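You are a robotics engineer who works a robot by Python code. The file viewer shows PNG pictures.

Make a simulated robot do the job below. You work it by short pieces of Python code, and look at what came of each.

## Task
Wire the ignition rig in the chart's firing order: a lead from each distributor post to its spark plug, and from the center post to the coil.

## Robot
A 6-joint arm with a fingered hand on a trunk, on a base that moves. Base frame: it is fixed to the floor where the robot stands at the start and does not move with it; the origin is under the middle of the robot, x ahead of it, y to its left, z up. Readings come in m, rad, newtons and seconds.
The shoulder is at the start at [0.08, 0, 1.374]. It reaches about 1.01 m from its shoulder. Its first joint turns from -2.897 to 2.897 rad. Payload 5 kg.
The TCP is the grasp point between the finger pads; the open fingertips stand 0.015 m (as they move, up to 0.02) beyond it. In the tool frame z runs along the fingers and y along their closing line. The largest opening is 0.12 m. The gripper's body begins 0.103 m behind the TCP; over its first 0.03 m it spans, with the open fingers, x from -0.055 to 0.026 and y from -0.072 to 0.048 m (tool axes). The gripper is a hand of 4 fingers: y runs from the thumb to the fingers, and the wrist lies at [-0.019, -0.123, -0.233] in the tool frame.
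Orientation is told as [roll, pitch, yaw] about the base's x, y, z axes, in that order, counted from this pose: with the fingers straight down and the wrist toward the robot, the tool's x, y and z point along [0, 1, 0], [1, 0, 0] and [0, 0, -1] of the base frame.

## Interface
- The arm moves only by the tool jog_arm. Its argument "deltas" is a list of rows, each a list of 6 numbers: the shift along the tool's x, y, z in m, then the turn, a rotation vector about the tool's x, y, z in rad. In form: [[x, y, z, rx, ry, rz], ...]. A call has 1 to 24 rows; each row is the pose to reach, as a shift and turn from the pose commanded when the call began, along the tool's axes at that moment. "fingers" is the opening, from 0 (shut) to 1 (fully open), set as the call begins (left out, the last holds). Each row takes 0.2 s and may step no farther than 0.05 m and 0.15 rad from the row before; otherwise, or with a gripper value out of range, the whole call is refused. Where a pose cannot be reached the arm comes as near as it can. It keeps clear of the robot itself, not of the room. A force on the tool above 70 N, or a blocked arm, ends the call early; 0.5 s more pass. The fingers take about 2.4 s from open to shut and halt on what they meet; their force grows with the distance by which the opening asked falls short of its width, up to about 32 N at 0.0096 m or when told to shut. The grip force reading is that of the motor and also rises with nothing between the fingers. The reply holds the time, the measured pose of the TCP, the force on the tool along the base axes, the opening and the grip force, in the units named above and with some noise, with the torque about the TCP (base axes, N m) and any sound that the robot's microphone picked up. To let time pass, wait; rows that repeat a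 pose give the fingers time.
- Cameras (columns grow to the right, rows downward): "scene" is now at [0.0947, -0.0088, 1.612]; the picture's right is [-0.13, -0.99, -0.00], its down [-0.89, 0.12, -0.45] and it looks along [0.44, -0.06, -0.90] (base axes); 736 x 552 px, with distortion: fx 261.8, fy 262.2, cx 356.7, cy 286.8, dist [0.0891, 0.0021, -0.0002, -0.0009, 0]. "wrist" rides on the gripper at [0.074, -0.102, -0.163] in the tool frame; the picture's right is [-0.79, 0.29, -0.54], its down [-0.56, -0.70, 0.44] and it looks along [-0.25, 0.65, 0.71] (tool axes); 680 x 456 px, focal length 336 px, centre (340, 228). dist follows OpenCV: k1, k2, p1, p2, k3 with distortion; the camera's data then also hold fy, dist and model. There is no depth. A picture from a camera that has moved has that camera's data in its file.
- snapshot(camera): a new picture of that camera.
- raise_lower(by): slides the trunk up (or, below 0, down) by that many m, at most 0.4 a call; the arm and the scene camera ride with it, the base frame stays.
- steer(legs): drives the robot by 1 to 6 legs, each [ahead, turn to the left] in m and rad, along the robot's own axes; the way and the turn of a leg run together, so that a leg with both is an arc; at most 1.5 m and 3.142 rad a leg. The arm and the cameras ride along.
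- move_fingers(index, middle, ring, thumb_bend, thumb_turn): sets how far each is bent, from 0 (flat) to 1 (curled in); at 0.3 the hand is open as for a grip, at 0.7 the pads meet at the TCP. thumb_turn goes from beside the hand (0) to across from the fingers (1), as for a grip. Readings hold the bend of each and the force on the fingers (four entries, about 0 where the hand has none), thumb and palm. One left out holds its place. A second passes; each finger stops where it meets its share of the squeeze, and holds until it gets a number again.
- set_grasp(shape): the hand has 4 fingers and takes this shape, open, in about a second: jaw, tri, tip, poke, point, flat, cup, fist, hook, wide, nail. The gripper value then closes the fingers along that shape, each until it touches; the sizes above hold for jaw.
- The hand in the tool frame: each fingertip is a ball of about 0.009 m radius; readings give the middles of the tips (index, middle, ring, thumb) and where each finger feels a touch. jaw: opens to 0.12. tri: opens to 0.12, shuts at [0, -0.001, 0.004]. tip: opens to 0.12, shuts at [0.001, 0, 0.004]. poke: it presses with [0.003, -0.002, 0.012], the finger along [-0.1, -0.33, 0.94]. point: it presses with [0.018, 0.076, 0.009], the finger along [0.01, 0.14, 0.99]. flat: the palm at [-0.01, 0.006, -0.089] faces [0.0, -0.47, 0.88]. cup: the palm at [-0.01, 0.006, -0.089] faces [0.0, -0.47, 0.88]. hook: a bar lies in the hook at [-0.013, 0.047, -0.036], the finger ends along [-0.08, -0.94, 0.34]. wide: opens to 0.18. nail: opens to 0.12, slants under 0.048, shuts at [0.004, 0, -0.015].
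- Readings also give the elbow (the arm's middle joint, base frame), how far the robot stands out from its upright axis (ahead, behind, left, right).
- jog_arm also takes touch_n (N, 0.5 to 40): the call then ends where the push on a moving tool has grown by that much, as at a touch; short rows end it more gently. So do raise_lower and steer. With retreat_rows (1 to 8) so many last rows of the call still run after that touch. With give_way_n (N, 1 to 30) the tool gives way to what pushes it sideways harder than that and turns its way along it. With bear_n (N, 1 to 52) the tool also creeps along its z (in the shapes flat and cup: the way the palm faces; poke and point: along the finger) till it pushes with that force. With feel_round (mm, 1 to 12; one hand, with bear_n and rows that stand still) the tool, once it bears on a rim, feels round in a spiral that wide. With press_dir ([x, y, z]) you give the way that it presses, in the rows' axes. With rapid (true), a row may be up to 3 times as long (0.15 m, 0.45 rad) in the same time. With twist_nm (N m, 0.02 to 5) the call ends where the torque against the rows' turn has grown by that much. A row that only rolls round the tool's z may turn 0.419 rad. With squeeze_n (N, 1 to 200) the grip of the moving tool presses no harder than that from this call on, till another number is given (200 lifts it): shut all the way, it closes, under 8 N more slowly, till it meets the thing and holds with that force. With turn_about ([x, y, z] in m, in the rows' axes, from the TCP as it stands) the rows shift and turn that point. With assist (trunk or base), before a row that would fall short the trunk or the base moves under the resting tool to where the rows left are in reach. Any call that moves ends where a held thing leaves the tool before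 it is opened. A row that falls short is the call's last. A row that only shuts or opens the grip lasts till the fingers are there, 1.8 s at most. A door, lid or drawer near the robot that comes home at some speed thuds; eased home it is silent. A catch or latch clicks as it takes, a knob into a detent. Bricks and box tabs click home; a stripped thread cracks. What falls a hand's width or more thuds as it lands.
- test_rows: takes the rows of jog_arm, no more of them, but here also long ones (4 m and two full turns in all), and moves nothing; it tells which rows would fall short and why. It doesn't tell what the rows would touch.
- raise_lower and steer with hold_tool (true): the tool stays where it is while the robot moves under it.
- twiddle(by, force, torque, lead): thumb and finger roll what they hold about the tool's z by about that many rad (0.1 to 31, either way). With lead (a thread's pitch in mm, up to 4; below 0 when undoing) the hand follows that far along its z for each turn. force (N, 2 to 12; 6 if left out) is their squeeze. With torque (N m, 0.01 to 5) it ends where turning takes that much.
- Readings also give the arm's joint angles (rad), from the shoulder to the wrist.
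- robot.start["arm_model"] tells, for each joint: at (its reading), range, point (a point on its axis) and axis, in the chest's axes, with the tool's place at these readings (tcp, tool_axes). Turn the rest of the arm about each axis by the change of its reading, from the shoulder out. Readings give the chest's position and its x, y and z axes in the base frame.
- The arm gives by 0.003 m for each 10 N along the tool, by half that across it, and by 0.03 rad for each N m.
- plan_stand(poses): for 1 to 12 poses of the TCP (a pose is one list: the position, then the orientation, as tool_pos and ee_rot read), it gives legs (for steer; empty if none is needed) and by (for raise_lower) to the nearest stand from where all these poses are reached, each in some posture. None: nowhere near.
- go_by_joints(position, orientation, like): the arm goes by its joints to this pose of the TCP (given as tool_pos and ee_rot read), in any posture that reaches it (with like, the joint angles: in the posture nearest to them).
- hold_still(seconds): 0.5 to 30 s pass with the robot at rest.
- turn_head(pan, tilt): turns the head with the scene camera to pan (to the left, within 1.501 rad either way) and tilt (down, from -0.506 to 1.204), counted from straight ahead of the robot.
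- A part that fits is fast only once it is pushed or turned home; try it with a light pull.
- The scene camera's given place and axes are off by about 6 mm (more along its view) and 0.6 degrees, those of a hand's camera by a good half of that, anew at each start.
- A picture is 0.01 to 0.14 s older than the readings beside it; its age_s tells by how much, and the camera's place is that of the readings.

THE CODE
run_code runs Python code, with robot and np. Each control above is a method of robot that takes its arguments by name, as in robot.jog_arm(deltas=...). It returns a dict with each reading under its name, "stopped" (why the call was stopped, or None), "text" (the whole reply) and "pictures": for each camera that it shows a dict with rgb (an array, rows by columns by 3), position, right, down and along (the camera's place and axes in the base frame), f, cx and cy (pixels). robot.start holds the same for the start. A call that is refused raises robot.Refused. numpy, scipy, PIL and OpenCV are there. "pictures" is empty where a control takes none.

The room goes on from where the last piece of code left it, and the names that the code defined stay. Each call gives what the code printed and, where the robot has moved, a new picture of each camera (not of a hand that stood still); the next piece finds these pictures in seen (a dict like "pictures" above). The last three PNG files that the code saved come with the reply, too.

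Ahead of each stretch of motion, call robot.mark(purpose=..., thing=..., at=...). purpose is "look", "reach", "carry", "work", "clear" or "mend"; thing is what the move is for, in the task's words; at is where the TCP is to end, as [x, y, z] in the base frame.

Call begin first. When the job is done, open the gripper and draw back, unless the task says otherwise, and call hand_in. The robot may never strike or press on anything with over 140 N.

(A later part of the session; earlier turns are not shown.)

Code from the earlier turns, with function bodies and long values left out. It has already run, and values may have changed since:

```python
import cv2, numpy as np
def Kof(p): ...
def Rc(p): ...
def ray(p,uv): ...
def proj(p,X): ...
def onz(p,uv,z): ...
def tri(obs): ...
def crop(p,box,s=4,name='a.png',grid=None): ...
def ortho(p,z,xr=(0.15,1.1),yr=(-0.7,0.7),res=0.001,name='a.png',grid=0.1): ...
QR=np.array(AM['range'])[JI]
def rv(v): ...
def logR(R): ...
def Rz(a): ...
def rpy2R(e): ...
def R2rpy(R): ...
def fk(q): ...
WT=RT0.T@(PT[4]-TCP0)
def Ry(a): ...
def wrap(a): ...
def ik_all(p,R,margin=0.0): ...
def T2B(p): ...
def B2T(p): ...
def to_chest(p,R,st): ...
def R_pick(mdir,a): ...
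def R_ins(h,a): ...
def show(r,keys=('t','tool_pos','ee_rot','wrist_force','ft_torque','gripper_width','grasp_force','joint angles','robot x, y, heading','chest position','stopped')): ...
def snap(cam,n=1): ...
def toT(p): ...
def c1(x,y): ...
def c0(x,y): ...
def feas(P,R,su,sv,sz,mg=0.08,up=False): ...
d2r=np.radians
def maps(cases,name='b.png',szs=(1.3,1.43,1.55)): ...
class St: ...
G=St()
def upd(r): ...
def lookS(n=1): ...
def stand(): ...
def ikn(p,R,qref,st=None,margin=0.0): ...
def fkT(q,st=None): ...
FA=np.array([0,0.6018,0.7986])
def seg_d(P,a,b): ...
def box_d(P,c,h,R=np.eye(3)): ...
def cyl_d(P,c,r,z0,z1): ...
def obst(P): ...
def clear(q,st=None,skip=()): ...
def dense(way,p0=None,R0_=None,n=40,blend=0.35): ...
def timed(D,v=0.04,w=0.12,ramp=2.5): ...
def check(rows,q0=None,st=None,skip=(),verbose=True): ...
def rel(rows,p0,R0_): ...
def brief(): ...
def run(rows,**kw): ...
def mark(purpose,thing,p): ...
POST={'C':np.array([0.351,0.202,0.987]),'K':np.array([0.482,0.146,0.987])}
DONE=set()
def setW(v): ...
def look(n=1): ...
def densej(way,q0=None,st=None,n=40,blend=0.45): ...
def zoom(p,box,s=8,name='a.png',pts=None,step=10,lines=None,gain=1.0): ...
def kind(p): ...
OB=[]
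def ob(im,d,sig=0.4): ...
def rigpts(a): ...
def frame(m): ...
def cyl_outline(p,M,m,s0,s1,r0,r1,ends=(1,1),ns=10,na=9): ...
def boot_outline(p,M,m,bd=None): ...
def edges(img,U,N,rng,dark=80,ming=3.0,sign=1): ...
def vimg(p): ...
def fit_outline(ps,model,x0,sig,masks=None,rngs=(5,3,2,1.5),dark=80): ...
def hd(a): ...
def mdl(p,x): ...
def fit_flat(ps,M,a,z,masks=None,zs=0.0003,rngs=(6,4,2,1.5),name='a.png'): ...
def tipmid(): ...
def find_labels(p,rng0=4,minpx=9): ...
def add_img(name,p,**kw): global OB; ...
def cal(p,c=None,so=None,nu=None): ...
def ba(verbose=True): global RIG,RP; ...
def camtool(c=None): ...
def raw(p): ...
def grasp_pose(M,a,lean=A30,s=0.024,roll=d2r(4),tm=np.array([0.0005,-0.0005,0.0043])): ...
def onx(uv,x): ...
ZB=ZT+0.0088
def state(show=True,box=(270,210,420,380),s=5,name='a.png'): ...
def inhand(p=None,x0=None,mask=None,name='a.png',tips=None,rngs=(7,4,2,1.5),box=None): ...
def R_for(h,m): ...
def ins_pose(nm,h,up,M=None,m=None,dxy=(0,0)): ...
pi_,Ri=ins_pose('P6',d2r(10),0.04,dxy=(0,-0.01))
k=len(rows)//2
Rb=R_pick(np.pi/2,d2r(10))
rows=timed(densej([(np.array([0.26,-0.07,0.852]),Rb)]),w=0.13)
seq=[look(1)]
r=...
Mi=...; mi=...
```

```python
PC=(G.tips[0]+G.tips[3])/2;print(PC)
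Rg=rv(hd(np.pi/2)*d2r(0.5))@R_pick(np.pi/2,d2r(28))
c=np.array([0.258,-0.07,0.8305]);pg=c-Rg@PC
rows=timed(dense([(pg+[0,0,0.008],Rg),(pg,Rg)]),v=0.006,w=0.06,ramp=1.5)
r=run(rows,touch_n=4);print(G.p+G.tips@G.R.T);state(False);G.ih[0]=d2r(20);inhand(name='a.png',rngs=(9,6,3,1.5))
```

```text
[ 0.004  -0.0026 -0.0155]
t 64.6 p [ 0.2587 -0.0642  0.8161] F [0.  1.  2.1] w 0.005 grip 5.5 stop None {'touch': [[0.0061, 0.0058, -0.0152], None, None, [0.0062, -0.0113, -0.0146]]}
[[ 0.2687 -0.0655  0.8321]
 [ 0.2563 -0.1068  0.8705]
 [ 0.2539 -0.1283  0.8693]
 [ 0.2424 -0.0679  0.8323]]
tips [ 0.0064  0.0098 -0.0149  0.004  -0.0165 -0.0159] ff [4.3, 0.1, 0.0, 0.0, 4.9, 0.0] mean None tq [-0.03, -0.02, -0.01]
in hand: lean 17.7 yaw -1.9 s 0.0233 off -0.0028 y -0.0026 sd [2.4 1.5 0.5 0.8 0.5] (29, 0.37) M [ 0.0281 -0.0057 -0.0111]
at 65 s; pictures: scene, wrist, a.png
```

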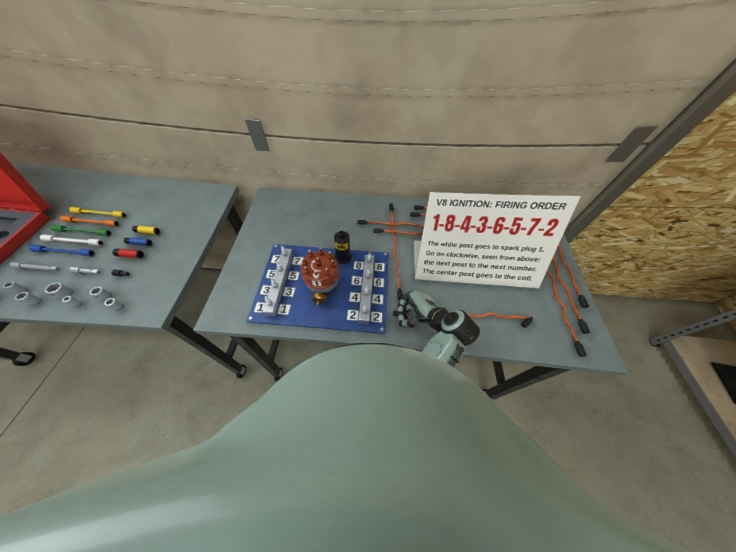

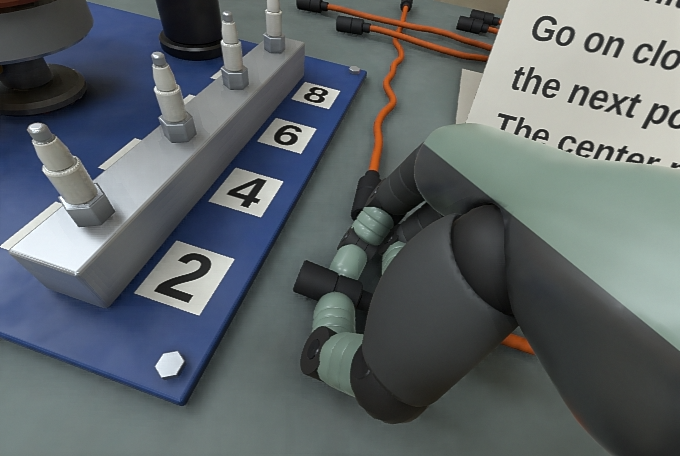

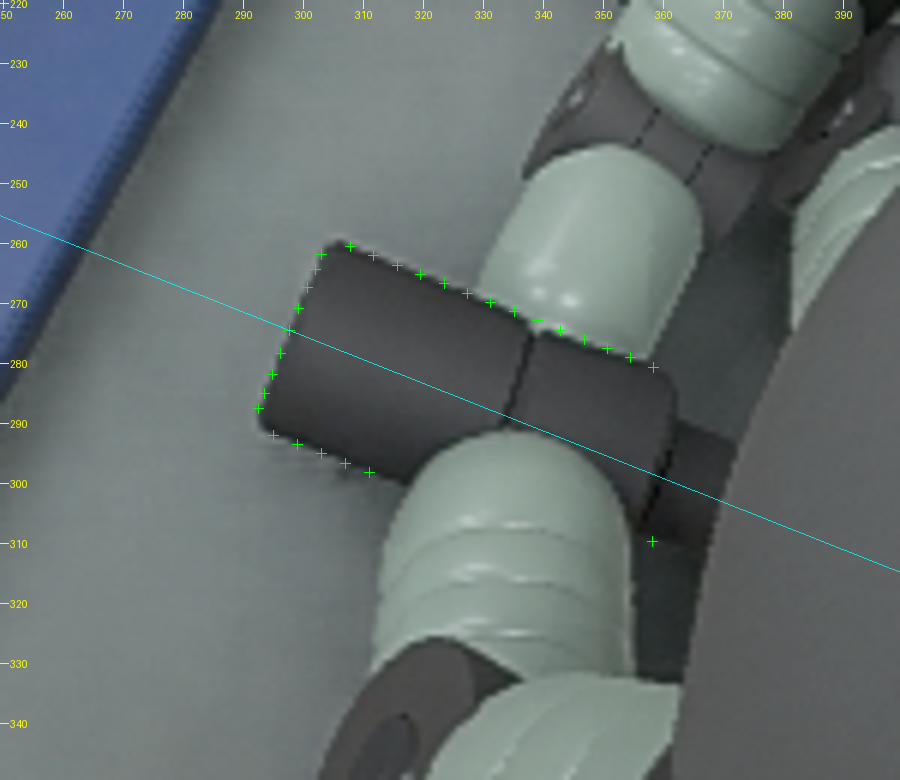

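```python
mark('carry','first lead to spark plug 6',POST['P6'])
p0=G.p.copy();R_=G.R.copy()
r=run([(p0+[0,0,k],R_) for k in (0,0,0.001,0.004,0.012,0.024,0.036,0.046,0.05)],squeeze_n=30,fingers=0.0);state(False);inhand(name='a.png',rngs=(9,6,3,1.5))
r=upd(robot.hold_still(seconds=1.0));print(r['t'],r['finger forces'],r['grasp_force'],r['touch']);state(False);inhand(name='b.png',rngs=(9,6,3,1.5))
```

```text
t 66.9 p [ 0.2572 -0.066   0.8646] F [-0.8 -1.2  0.1] w 0.0035 grip 13.6 stop None {'touch': [[0.0062, 0.0065, -0.0151], None, None, [0.0051, -0.0105, -0.0139]]}
tips [ 0.0069  0.0085 -0.0147  0.0049 -0.0155 -0.0163] ff [11.6, 0.1, 0.0, 0.0, 11.8, 0.1] mean None tq [-0.01, 0.02, 0.02]
in hand: lean 11.6 yaw -3.6 s 0.0227 off -0.0020 y -0.0024 sd [2.4 1.5 0.2 0.8 0.6] (27, 0.34) M [ 0.0284 -0.0062 -0.013 ]
68.0 [11.5, 0.0, 0.0, 0.1, 11.7, 0.1] 13.4 [[0.0052, 0.0057, -0.0147], None, None, [0.006, -0.0097, -0.0138]]
tips [ 0.0069  0.0085 -0.0147  0.0049 -0.0155 -0.0163] ff [11.5, 0.0, 0.0, 0.1, 11.7, 0.1] mean [0.2, -0.1, -0.03] tq [0.0, -0.01, 0.05]
in hand: lean 11.2 yaw -3.9 s 0.0227 off -0.0017 y -0.0022 sd [2.3 1.5 0.2 0.8 0.6] (27, 0.34) M [ 0.0283 -0.0061 -0.0129]
at 68 s; pictures: scene, wrist, a.png, b.png
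```

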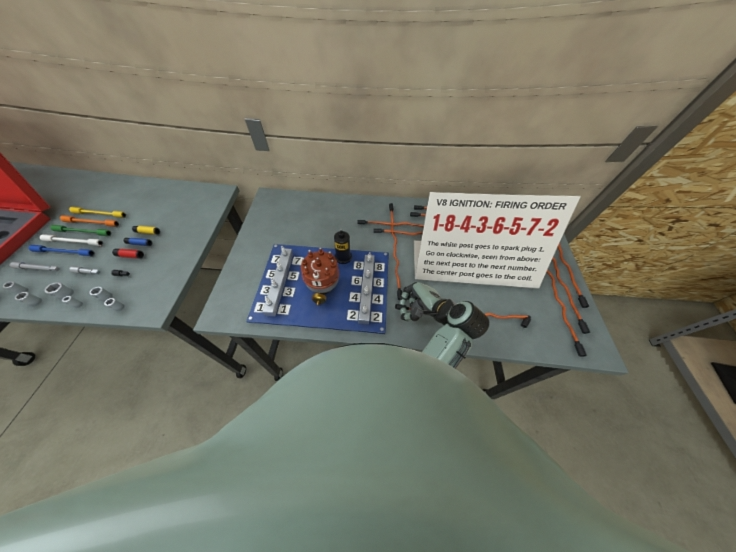

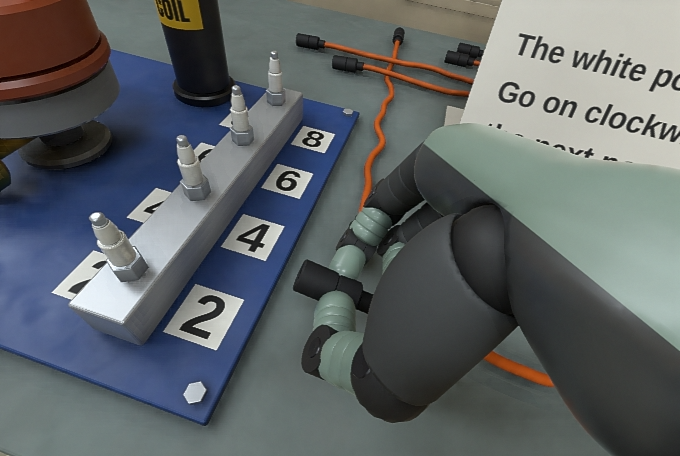

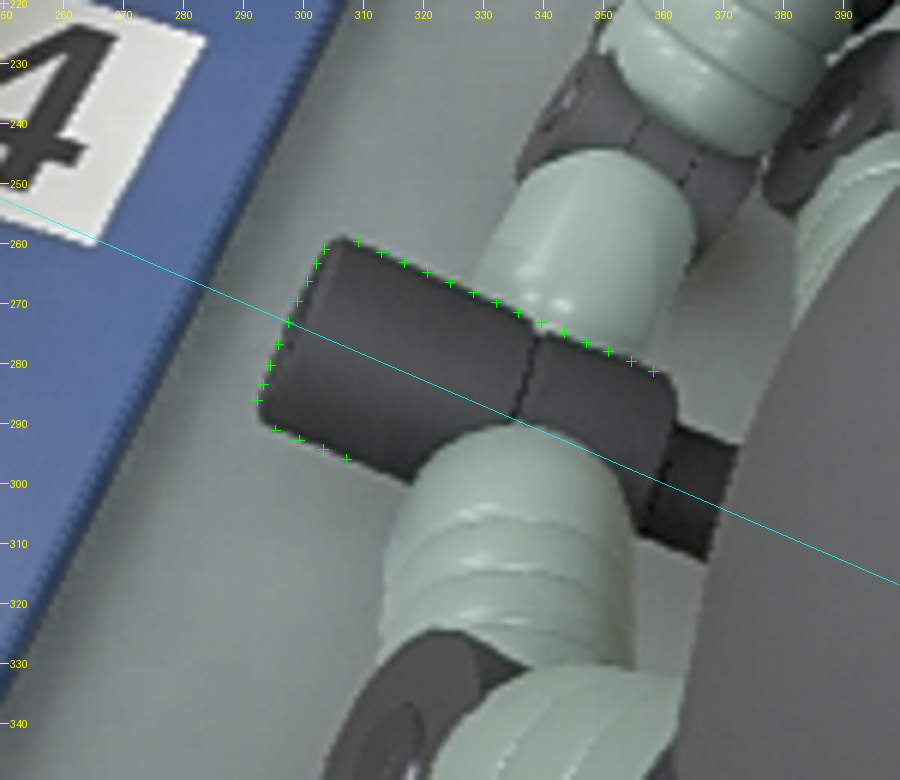

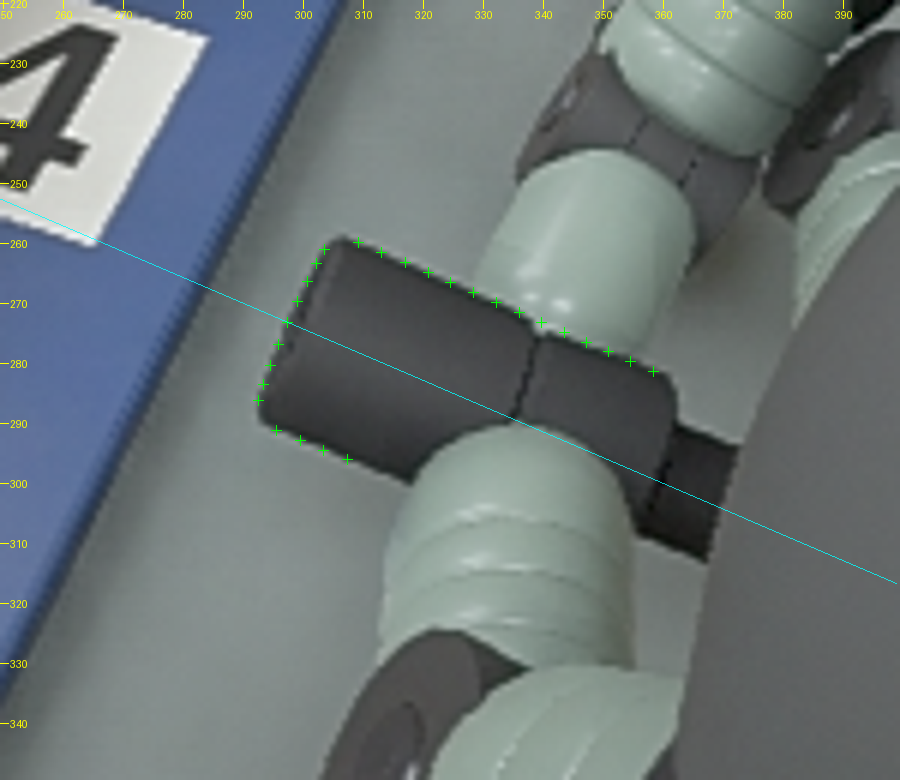

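```python
def Rb_(psi,beta,gam):
    "axes [m,f,y] of a held boot: mouth heading psi, pitched down by beta, hand rolled by gam"
    m=hd(psi)*np.cos(beta)+np.array([0,0,-np.sin(beta)]);f0=-hd(psi)*np.sin(beta)+np.array([0,0,-np.cos(beta)])
    f=rv(-m*gam)@f0;return np.array([m,f,np.cross(f,m)]).T
def Atool(m):
    m=m/np.linalg.norm(m);f=np.array([0,0,1.])-m*m[2];f/=np.linalg.norm(f);return np.array([m,f,np.cross(f,m)]).T
def ang_of(R,m):
    B=R@Atool(m);mw=B[:,0];psi=np.arctan2(mw[1],mw[0]);beta=np.arcsin(-mw[2]);B0=Rb_(psi,beta,0)
    v=logR(B@B0.T);return psi,beta,-v@mw
from scipy.interpolate import PchipInterpolator
def boot_path(keys,m,c,n=120):
    "keys: (point, psi, beta, gam) for the tool point c"
    K=np.array([np.r_[k[0],k[1:]] for k in keys],float)
    d=np.r_[0,np.cumsum([max(np.linalg.norm(x[:3])/0.04,np.linalg.norm(x[3:])/0.12,1e-3) for x in np.diff(K,axis=0)])]
    X=PchipInterpolator(d,K)(np.linspace(0,d[-1],n));A=Atool(m);out=[]
    for x in X: R=Rb_(*x[3:])@A.T;out.append((x[:3]-R@c,R))
    return out
def now_key(m,c): return (G.p+G.R@c,)+tuple(ang_of(G.R,m))
# tighter hand model (nail pinch)
HS=[('idxD',(0.008,0.030,-0.026),0.011),('idxP',(0.011,0.043,-0.052),0.012),('idxM',(0.016,0.036,-0.085),0.014),('thD',(0.003,-0.040,-0.030),0.013),('thP',(0.004,-0.05,-0.065),0.018),
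 ('curl',(-0.012,0.0,-0.045),0.012),('curl',(-0.012,0.03,-0.042),0.012),('curl',(-0.034,0.0,-0.052),0.012),('curl',(-0.034,0.028,-0.047),0.012),
 ('palm',(-0.035,0.02,-0.085),0.024),('palm',(-0.035,-0.03,-0.12),0.028),('palm',(0.0,-0.03,-0.115),0.027),('cam',(0.077,-0.108,-0.17),0.022)]+[('flange',tuple(WT+FA*d),rr) for d,rr in ((0.0,0.065),(0.05,0.05),(0.10,0.038))]
m=G.bm;c=G.bM.copy();k0=now_key(m,c);print(k0[0],np.degrees(k0[1:]))
T=POST['P6']
keys=[k0,(np.array([0.31,-0.03,0.925]),d2r(86),d2r(25),d2r(42)),(np.array([0.36,0.02,0.945]),d2r(82),d2r(62),d2r(76)),(T+[0,0,0.025],d2r(80),d2r(90),d2r(90))]
rows=timed(boot_path(keys,m,c),w=0.125);cc=check(rows);print(np.array(cc['qs']).round(2)[::3]);print(robot.test_rows(deltas=rel(rows[:24],G.p,G.R))['text'])
```

```text
[ 0.2526 -0.0477  0.8882] [ 93.4213 -16.7437   0.8861]
rows 22 clear (0.029, 'idxP', 'cap', 21) joint margin 0.40 max step 0.32 end q [ 0.18 -0.13  1.95  1.1  -0.75 -2.45]
[[ 0.62  0.01  1.96  0.7  -1.58 -0.3 ]
 [ 0.55 -0.11  2.11  0.6  -1.29 -0.37]
 [ 0.42 -0.23  2.16  0.5  -0.88 -0.52]
 [ 0.32 -0.29  2.12  0.57 -0.52 -0.85]
 [ 0.26 -0.28  2.03  1.11 -0.36 -1.66]
 [ 0.25 -0.22  1.95  1.45 -0.5  -2.29]
 [ 0.22 -0.16  1.94  1.28 -0.67 -2.44]
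 [ 0.18 -0.13  1.95  1.1  -0.75 -2.45]]
would fall short: row 10, 11, 12, 13, 14, 15, 16, 17, 18, 19, 20 (row 10: the arm would meet the robot's body; short by 0.01 m and 0.105 rad; another posture of the arm reaches the last pose; with assist the robot looks for a place from which the rows are in reach)
fingertips at the last pose, as now bent (base frame): [[0.359, 0.148, 0.958], [0.31, 0.132, 0.985], [0.305, 0.128, 1.007], [0.359, 0.124, 0.958]]
at 68 s; pictures: scene, wrist
```

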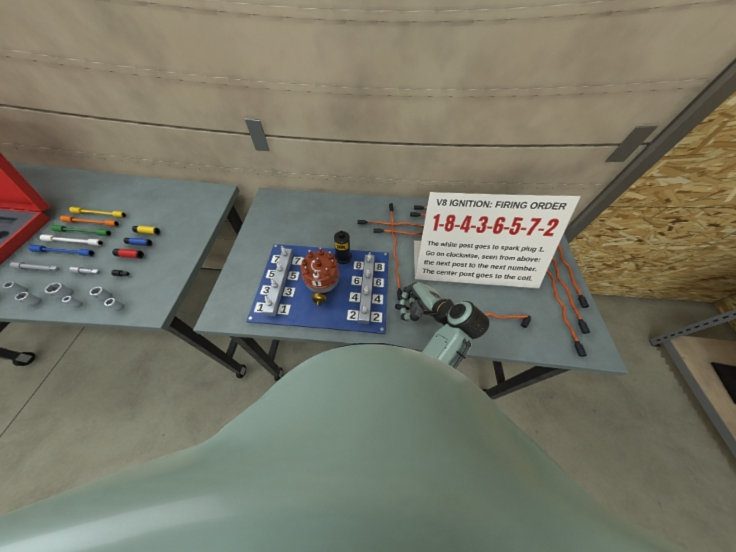

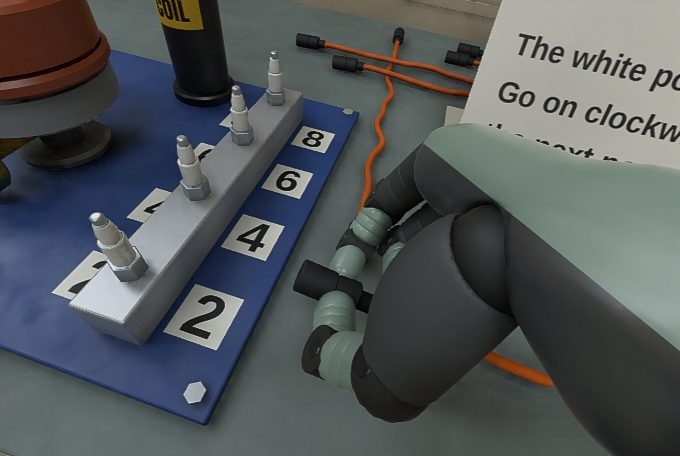

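```python
QR[1,0]=-0.25
def test(rows):
    t=robot.test_rows(deltas=rel(rows[:24],G.p,G.R))['text'].split('\n')[0];print(t);return t.startswith('every')
keys=[k0,(np.array([0.33,-0.035,0.93]),d2r(88),d2r(22),d2r(33)),(np.array([0.38,0.015,0.95]),d2r(86),d2r(62),d2r(68)),(T+[0,0,0.025],d2r(85),d2r(90),d2r(90))]
rows=timed(boot_path(keys,m,c),w=0.125);cc=check(rows)
if cc: print(np.array(cc['qs']).round(2)[::3])
if cc and test(rows):
    r=run(rows,squeeze_n=45);state(False);inhand(name='a.png',rngs=(9,6,3,1.5));W11=G.W
    lookS(1);zoom(G.S,(300,210,560,380),5,'b.png',step=50)
```

```text
rows 22 clear (0.031, 'idxP', 'cap', 21) joint margin 0.06 max step 0.29 end q [ 0.23 -0.1   1.93  1.19 -0.87 -2.52]
[[ 0.62  0.02  1.96  0.69 -1.58 -0.29]
 [ 0.51 -0.07  2.09  0.54 -1.32 -0.33]
 [ 0.36 -0.15  2.15  0.37 -0.96 -0.43]
 [ 0.26 -0.19  2.11  0.34 -0.62 -0.69]
 [ 0.2  -0.18  2.03  0.66 -0.41 -1.28]
 [ 0.21 -0.16  1.96  1.16 -0.48 -2.05]
 [ 0.23 -0.13  1.93  1.25 -0.72 -2.43]
 [ 0.23 -0.1   1.93  1.19 -0.87 -2.52]]
every row is in reach
t 72.9 p [0.3953 0.0558 0.9604] F [-0.2 -0.2  0. ] w 0.0037 grip 14.3 stop None {'touch': [[0.0092, 0.0053, -0.0146], None, None, [0.0052, -0.011, -0.0155]]}
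tips [ 0.0106  0.0102 -0.0127  0.004  -0.0154 -0.0167] ff [15.8, 0.0, 0.0, 0.0, 16.6, 0.0] mean None tq [0.02, 0.01, -0.04]
in hand: lean -4.3 yaw 0.9 s 0.0249 off -0.0013 y -0.0022 sd [2.2 1.6 0.3 0.5 0.6] (32, 0.5) M [ 0.0318 -0.0032 -0.018 ]
at 75 s; pictures: scene, wrist, a.png, b.png
```

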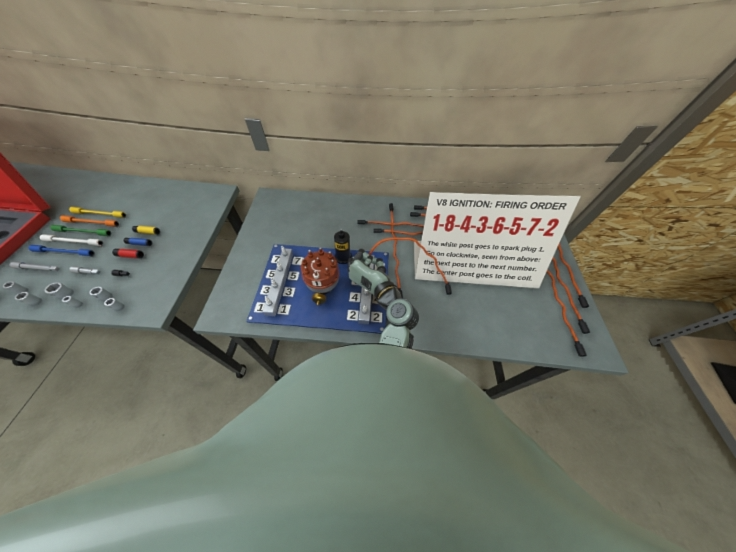

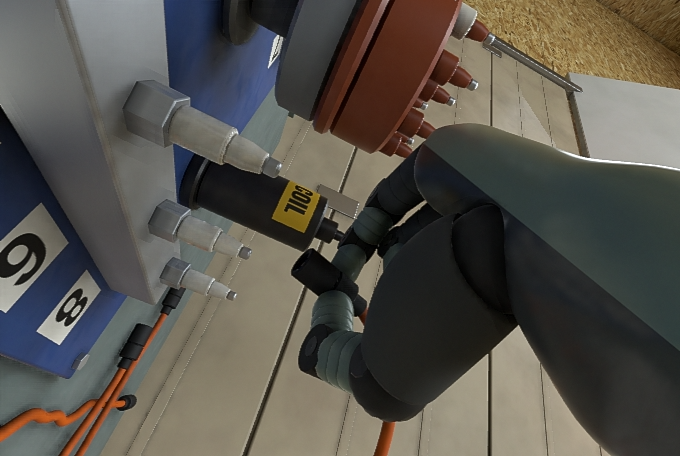

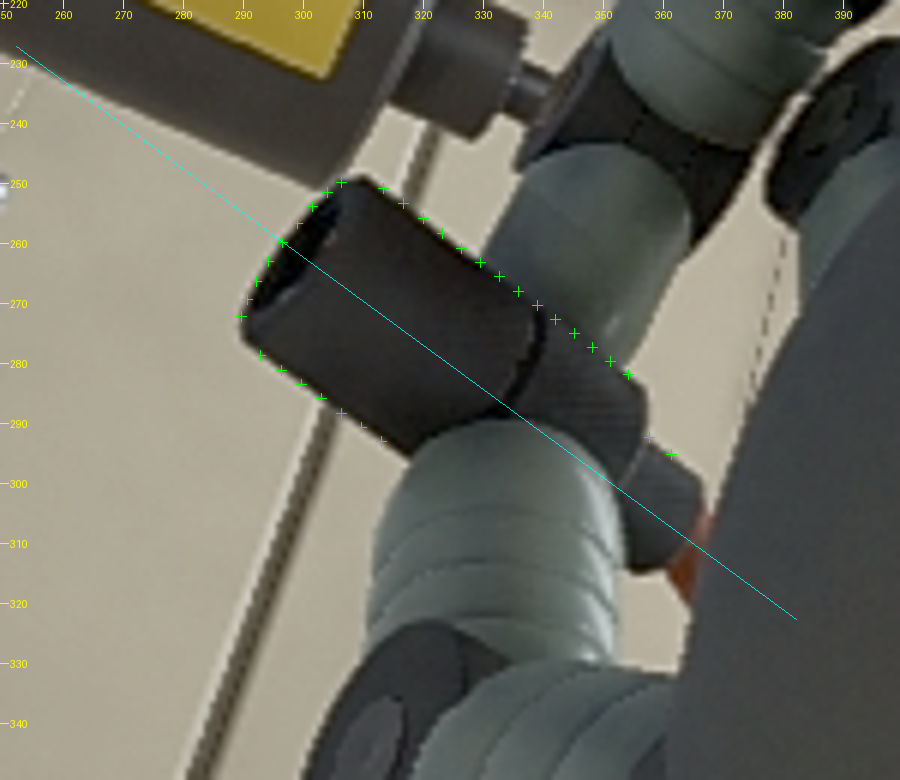

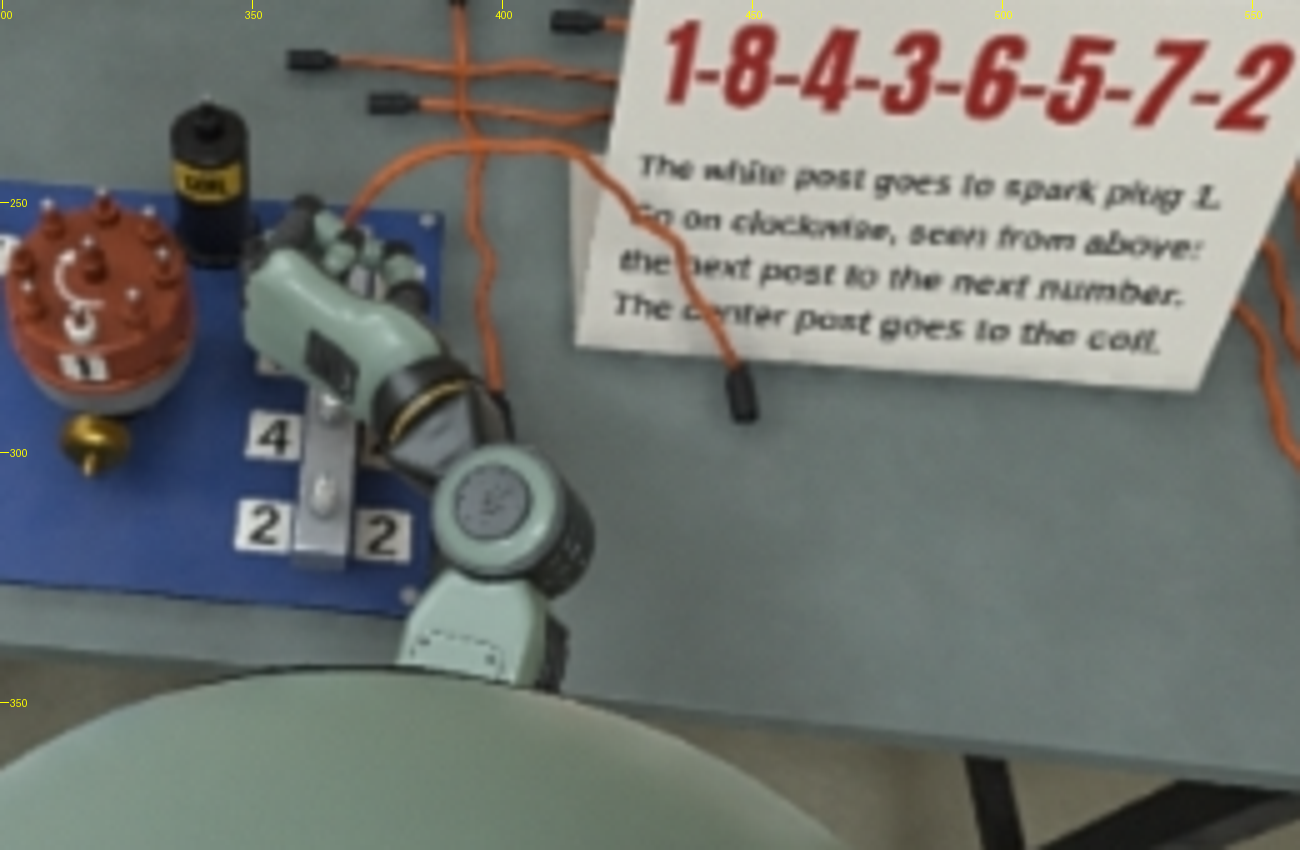

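```python
look(1);W11=G.W;inhand(name=None);add_img('W11',W11,rng0=5);p=cal(W11)
def post_lines(p,nm,top=0.0):
    T=POST[nm];return proj(p,np.array([T+[0,0,top],T-[0,0,0.045]]))
zoom(p,(150,130,330,320),6,'a.png',pts=proj(p,np.array(list(POST.values()))),lines=[post_lines(p,k) for k in('P4','P6','P8')])
zoom(p,(380,0,510,170),6,'b.png',pts=proj(p,np.array(list(POST.values()))))
print({k:proj(p,POST[k])[0].round(1) for k in POST})
```

```text
in hand: lean -13.1 yaw -0.7 s 0.0248 off -0.0013 y -0.0024 sd [2.2 1.7 0.4 0.5 0.6] (31, 0.48) M [ 0.0309 -0.004  -0.0218]
W11 6 label corners ['6R', '7R', '8R']
{'C': array([451.1, 102.4]), 'K': array([347.9, 240.4]), 'D0': array([489. ,  39.6]), 'D1': array([475.7,  35.9]), 'D2': array([448.6,  66.1]), 'D3': array([423.9, 106.6]), 'D4': array([410.2, 141.3]), 'D5': array([413.4, 156.6]), 'D6': array([437.3, 138.1]), 'D7': array([472.1,  86. ]), 'P1': array([ 461.8, -197.1]), 'P2': array([354.6, -84.6]), 'P3': array([409.5, -76.9]), 'P4': array([272.6, 171.4]), 'P5': array([374.2,   4.3]), 'P6': array([245.6, 255.8]), 'P7': array([348.8,  62.7]), 'P8': array([232.2, 297.8])}
at 78 s; pictures: a.png, b.png
```

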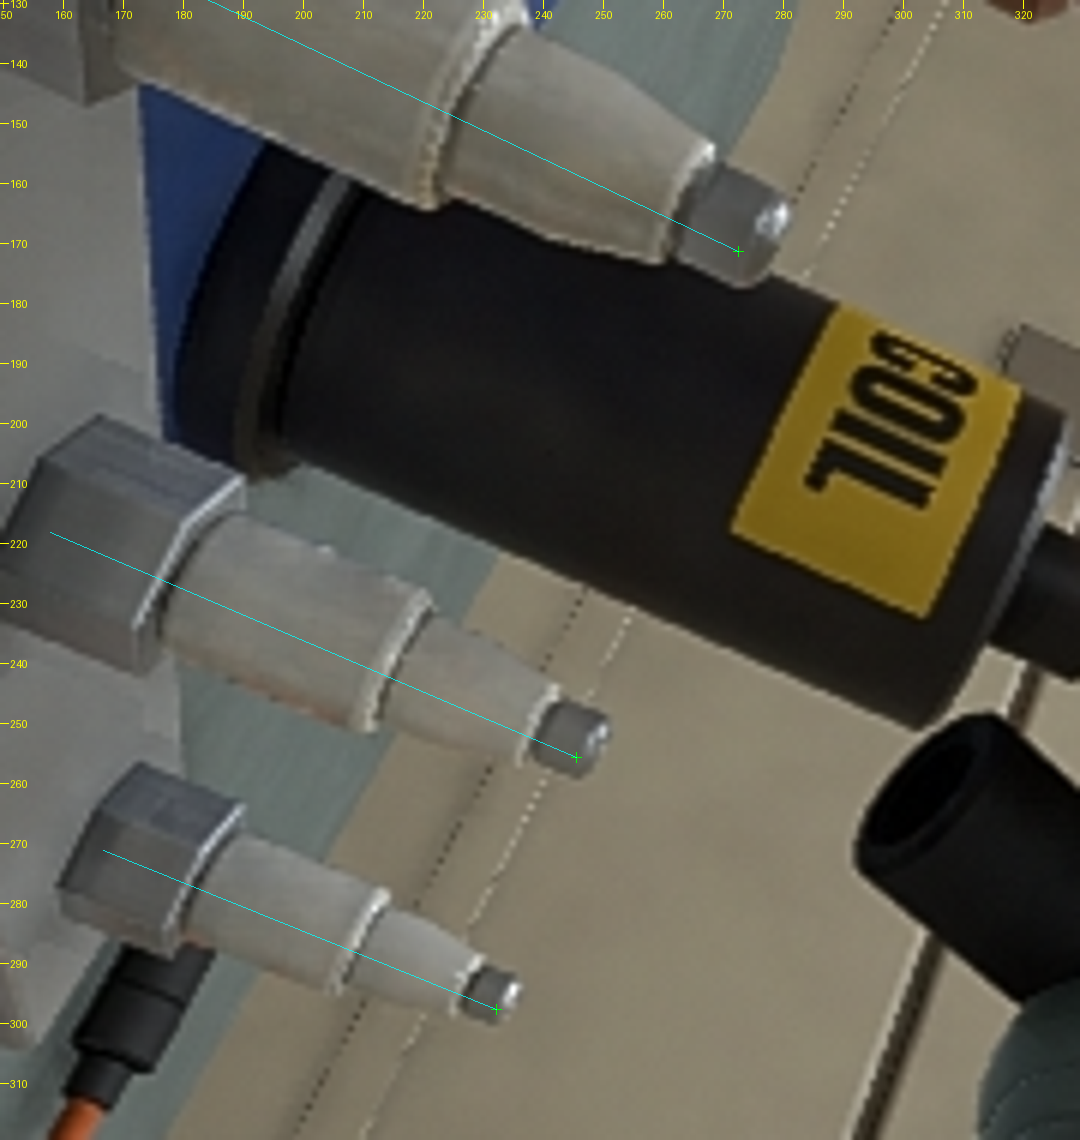

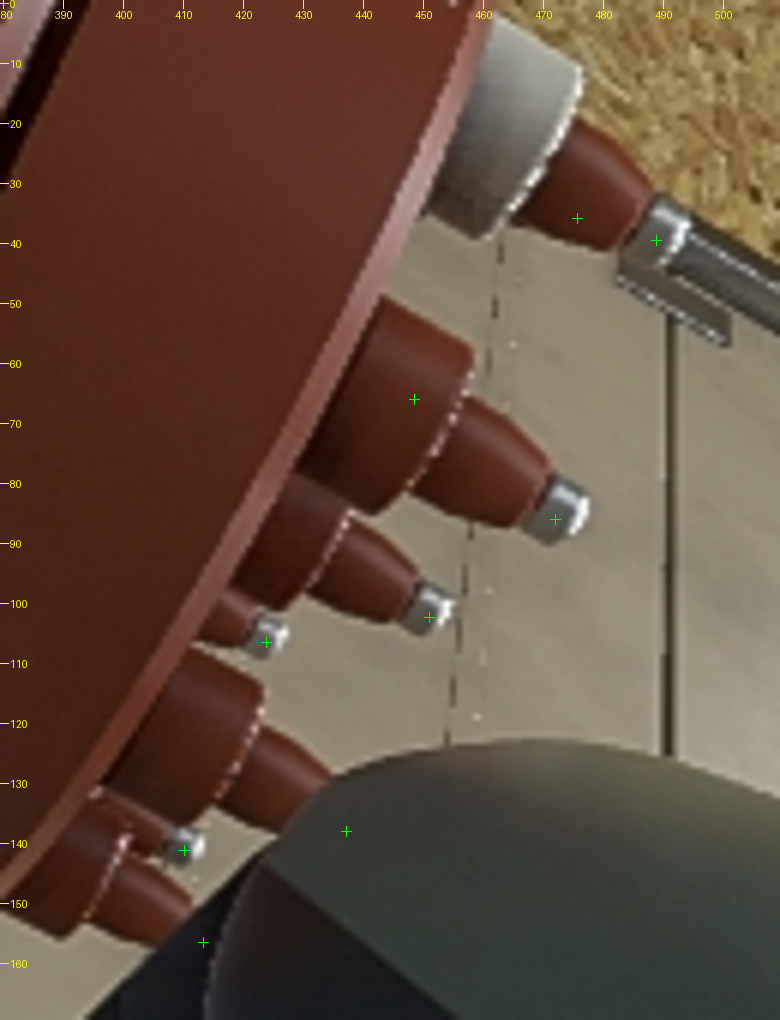

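```python
OB=[o for o in OB if not(o[0]=='W11' and o[1].startswith('7R'))]
OB=[(o[0],o[1],o[2],1.5) if (o[1] in POST and o[0] in('W2','W7')) else o for o in OB]
ob('W11',dict(P4=(279.5,169.5),P6=(250,254.7),P8=(235.5,296.6),D7=(476.5,86.5),C=(454.5,102.5),D3=(426.7,106.5),D4=(413,141.2)),0.5)
ba()
def post_in_tool(p,nm):
    "post top in the tool frame of picture p (with that picture's own pose correction)"
    pc=cal(p);ct=camtool();return Rc(ct)@(Rc(pc).T@(POST[nm]-pc['position']))+ct['position']
Tt=post_in_tool(W11,'P6');print('post in tool',Tt,'world by readings',W11['tp']+W11['tR']@Tt,POST['P6'])
def seat_rows(T,Mw,mw,s,depths,d0=0.006,d1=0.013):
    "pinch points that bring the mouth down over T and set the boot upright on the way"
    dn=np.array([0,0,-1.]);out=[]
    for d in depths:
        k=np.clip((d-d0)/(d1-d0),0,1);mm=mw*(1-k)+dn*k;mm/=np.linalg.norm(mm)
        out.append(T+dn*d-mm*s)
    return np.array(out)-(Mw-mw*s)
G.ih[0]=d2r(-18)
look(1);Mi,mi=inhand(name='a.png',rngs=(7,4,2))
R_=G.R.copy();p0=G.p.copy();Mw=p0+R_@Mi;mw=R_@mi;T=p0+R_@Tt;print('mouth-post',Mw-T,'tilt',np.degrees(np.arccos(-mw[2])),mw)
if np.degrees(np.arccos(-mw[2]))<42:
    mark('work','first lead onto spark plug 6',T)
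    D=seat_rows(T,Mw,mw,G.ih[2],[-0.012,-0.007,-0.004,-0.001,0.002,0.005,0.007,0.0085,0.010,0.0115,0.013])
    D=np.r_[[D[0]*0.5],D];print(D)
    r=run([(p0+d,R_) for d in D],touch_n=10);state(True,box=(240,210,400,350),name='b.png');print(G.p-p0)
```

```text
w [ 0.0037  0.0015  0.006  -0.0019  0.0044  0.0024] sd [0.0006 0.0005 0.0013 0.0013 0.0017 0.0018]
s [ 0.0024 -0.0006 -0.0109 -0.01   -0.007   0.0047] sd [0.0027 0.0031 0.0037 0.0033 0.0029 0.0023]
{'u0': (0.3426, 0.0015), 'v0': (0.2087, 0.0016), 'yaw': (-0.0009, 0.0021), 'zl': (0.8293, 0.0012), 'hw': (0.1577, 0.0008), 'du': (0.07, 0.0003), 'zp': (0.9083, 0.0009), 'lo': (0.04, 0.0002), 'lu': (0.0006, 0.0003), 'ls': (0.0182, 0.0001), 'cu': (0.0001, 0.0004), 'cv': (-0.0007, 0.0004), 'rr': (0.0458, 0.0004), 'ph': (-0.0011, 0.0026), 'zd': (0.985, 0.001), 'zc': (0.9915, 0.001), 'ku': (0.1386, 0.0022), 'kv': (-0.0549, 0.0014), 'zk': (0.9805, 0.002), 'bu': (0.1578, 0.0009), 'bv': (0.2178, 0.0011), 'bo': (0.01, 0.0008), 'zb': (0.8334, 0.0015)}
{0: array([-0.    ,  0.0004, -0.0004]), 1: array([0., 0., 0.])}
S0 10 rms 0.30  []
S1 48 rms 0.25  []
W0 5 rms 0.19 [-0.1  0.  -0.1  0.1  0.4 -0.4] []
W1 5 rms 0.26 [ 0.1 -0.   0.1 -0.2 -0.4  0.4] []
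W10 16 rms 0.07 [-0.5  0.3 -0.5 -0.2  1.4 -0.6] []
W11 12 rms 0.28 [ 0.5 -0.3 -0.3  0.2 -0.5 -0.5] []
W2 32 rms 0.28 [ 0.4  0.4  0.5  0.4 -0.7  0.4] []
W3 18 rms 0.10 [-0.  -0.7 -0.4  0.   0.6 -0.3] []
W4 17 rms 0.07 [ 0.4 -0.4 -0.1 -0.6 -0.4  0.7] []
W5 17 rms 0.06 [ 0.2  0.9 -0.   1.3  0.4  0.1] []
W7 19 rms 0.10 [-0.3  0.2  0.1 -0.3  0.2  0.7] []
W8 16 rms 0.08 [-0.7 -0.3  0.1  0.5  0.4 -0.1] []
tips [array([ 0.7541, -0.2843]), array([ 0.2899, -0.1791])]
post in tool [ 0.0551 -0.0107 -0.0097] world by readings [0.3769 0.0513 0.9085] [0.3775 0.0509 0.9083]
in hand: lean -19.3 yaw -0.4 s 0.0259 off -0.0011 y -0.0037 sd [1.  0.9 0.6 0.5 0.6] (33, 0.6) M [ 0.0308 -0.0051 -0.0247]
mouth-post [-0.0096  0.0047  0.0271] tilt 30.647339807399323 [-0.4997  0.1008 -0.8603]
[[ 0.0048 -0.0023 -0.0076]
 [ 0.0096 -0.0047 -0.0151]
 [ 0.0096 -0.0047 -0.0201]
 [ 0.0096 -0.0047 -0.0231]
 [ 0.0096 -0.0047 -0.0261]
 [ 0.0096 -0.0047 -0.0291]
 [ 0.0096 -0.0047 -0.0321]
 [ 0.0079 -0.0043 -0.0332]
 [ 0.0053 -0.0038 -0.0335]
 [ 0.0024 -0.0032 -0.0342]
 [-0.0005 -0.0026 -0.0352]
 [-0.0034 -0.002  -0.0365]]
t 85.3 p [0.3945 0.0536 0.9242] F [ 0.8 -0.8  2. ] w 0.004 grip 32.4 stop None {'touch': [[0.0046, 0.0048, -0.0152], None, None, [0.0041, -0.0111, -0.0164]]}
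tips [ 0.0058  0.0083 -0.0148  0.0039 -0.0142 -0.0163] ff [28.0, 0.0, 0.0, 0.1, 28.3, 0.0] mean None tq [0.02, -0.03, 0.0]
[-0.0028 -0.0038 -0.0354]
at 86 s; pictures: scene, wrist, a.png, b.png
```

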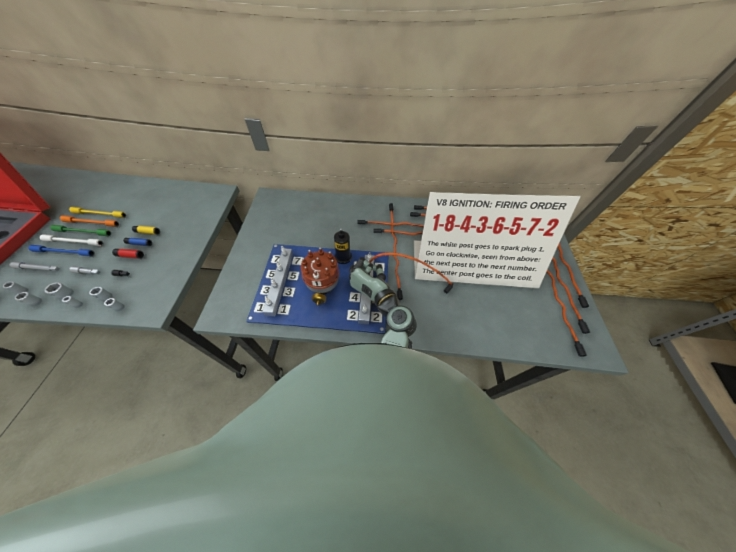

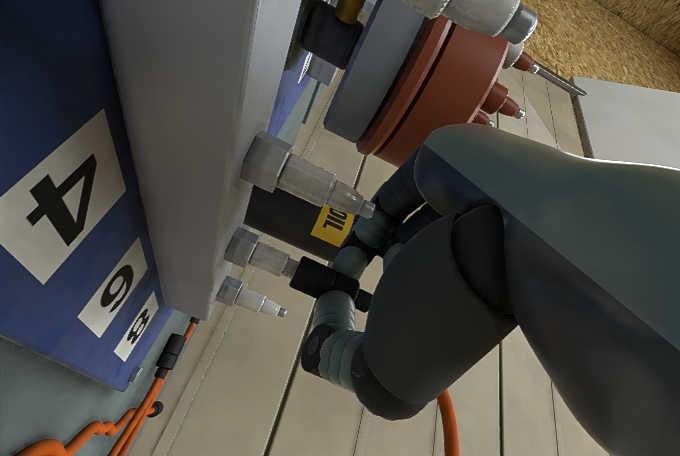

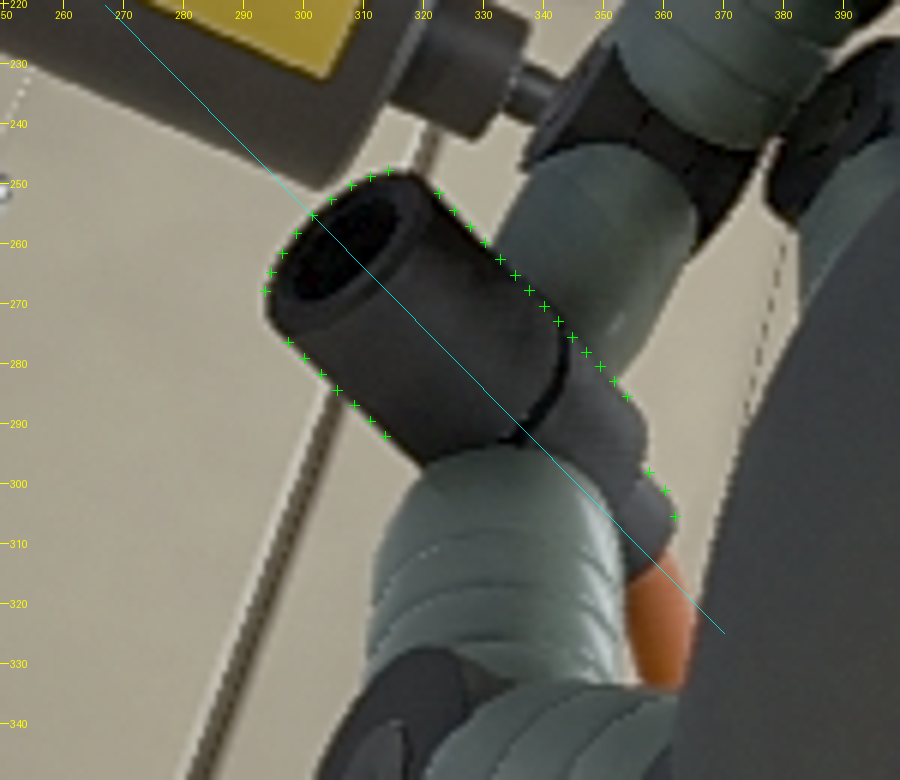

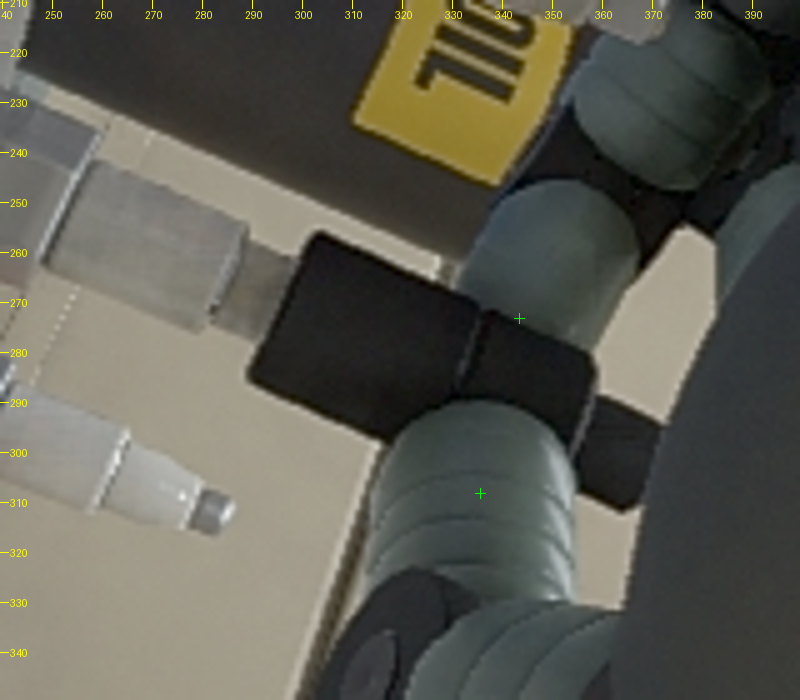

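```python
p0=G.p.copy();R_=G.R.copy()
r=run([(p0-[0,0,k],R_) for k in (0.002,0.004,0.0055,0.007,0.0085,0.010,0.0115)],touch_n=18);print(r['text']);state(True,box=(240,210,400,350),name='b.png');print(G.p-p0)
```

```text
t 87.4 p [0.3935 0.0529 0.9157] F [ 2.5 -0.2 10.6] w 0.0033 grip 32.2 stop None {'touch': [[0.005, 0.0058, -0.0149], None, None, [0.0044, -0.0097, -0.0151]], 'heard': 'snap'}
t: 87.4
tool_pos: [0.3725, 0.1375, 0.9157]
ee_rot: [-1.38, -0.066, 1.696]
wrist_force: [2.5, 0.4, 10.6]
ft_torque: [0.04, 0.09, -0.02]
gripper_width: 0.0033
grasp_force: 32.2
shape: nail
bend: [0.75, 1.0, 1.0, 0.48, 1.0]
finger forces: [28.2, 0.1, 0.1, 0.0, 28.4, 0.1]
fingertips: [[0.0066, 0.0087, -0.0152], [-0.0119, -0.0018, -0.0707], [-0.0335, -0.0039, -0.0786], [0.0022, -0.014, -0.0163]]
touch: [[0.005, 0.0058, -0.0149], -, -, [0.0044, -0.0097, -0.0151]]
joint angles: [0.236, -0.113, 0.0, 1.817, 1.297, -0.836, -2.688]
elbow: [-0.1775, -0.0105, 0.9653]
joints allow a turn about the tool's z of: [0.698, -1.92]
trunk travel left (down, up): [-0.653, 0.187]
robot x, y, heading: [-0.2466, -0.0305, 0.22]
stands out: [0.639, 0.296, 0.338, 0.338]
chest position: [-0.2483, -0.0272, 1.3738]
chest axes: [[0.9761, 0.2172, 0.0006], [-0.2172, 0.9761, 0.0002], [-0.0006, -0.0003, 1.0]]
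head pan, tilt: [0.098, 1.0]
heard: snap
tips [ 0.0066  0.0087 -0.0152  0.0022 -0.014  -0.0163] ff [28.2, 0.1, 0.1, 0.0, 28.4, 0.1] mean None tq [0.04, 0.09, -0.02]
[-0.0004  0.0009 -0.0084]
at 87 s; pictures: scene, wrist, b.png
```

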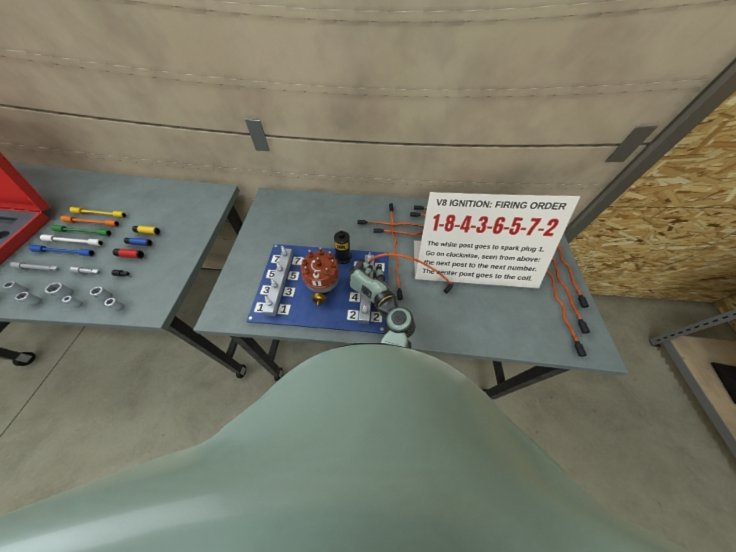

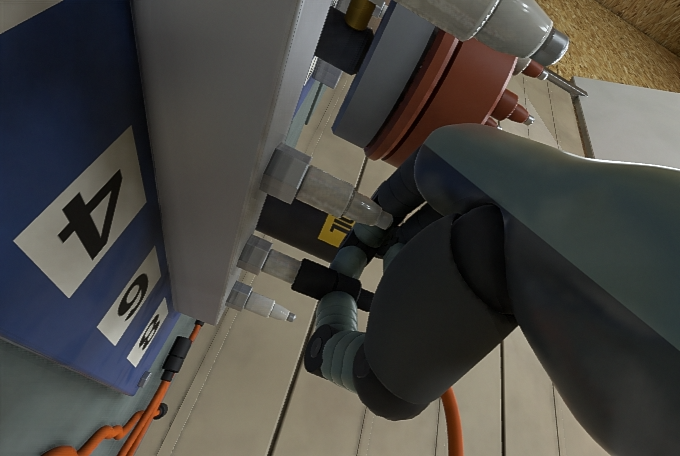

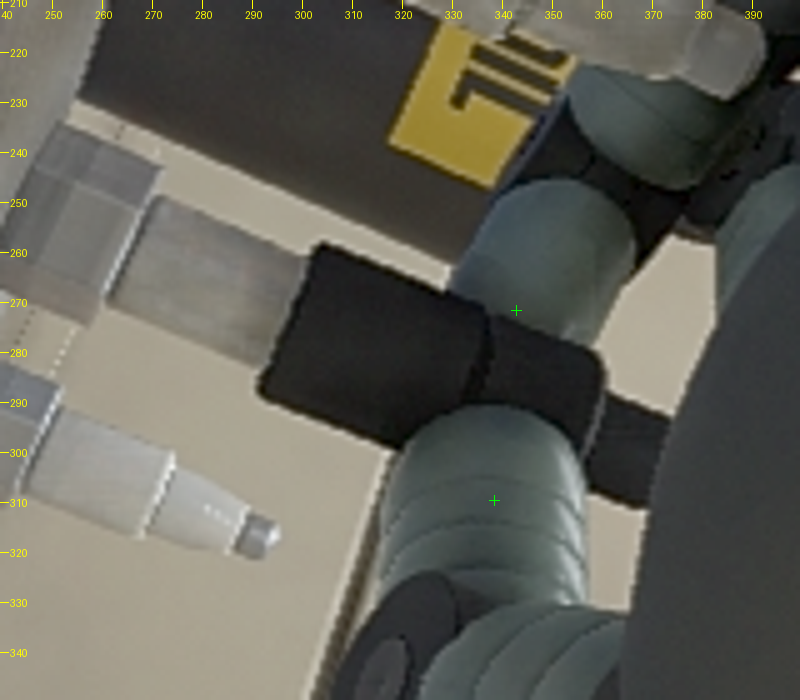

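```python
DONE.add('P6')
Rn=R_ins(d2r(0),d2r(35));PCN=np.array([0.004,-0.002,-0.0155])
c0_=G.p+G.R@PCN;p0=G.p.copy();R_=G.R.copy()
tgt=np.array([0.30,-0.17,0.92])
mark('clear','first lead on spark plug 6',tgt)
rows=[(p0+[0,0,0.002],R_),(p0+[0,0,0.003],R_),(p0+[0,0,0.003],R_)]
way=[(p0+[-0.05,0,0.03],R_),(np.array([0.29,-0.05,0.97])-R_ins(0,d2r(25))@PCN,R_ins(0,d2r(25))),(tgt-Rn@PCN,Rn)]
rows+=timed(dense(way,p0+[0,0,0.003],R_),v=0.035);cc=check(rows)
if cc and test(rows):
    r=run(rows,fingers=0.28);look(1);W12=G.W;lookS(2);S12=G.S;zoom(G.S,(330,220,500,340),7,'b.png',step=10)
```

```text
rows 14 clear (0.003, 'curl', 'P6', 0) joint margin 0.04 max step 0.20 end q [ 0.81  0.17  1.76  1.12 -1.72 -2.41]
every row is in reach
t 90.5 p [ 0.313  -0.1684  0.909 ] F [ 0.7 -0.8 -0.1] w 0.0345 grip 0.1 stop None {}
at 91 s; pictures: scene, wrist, b.png
```

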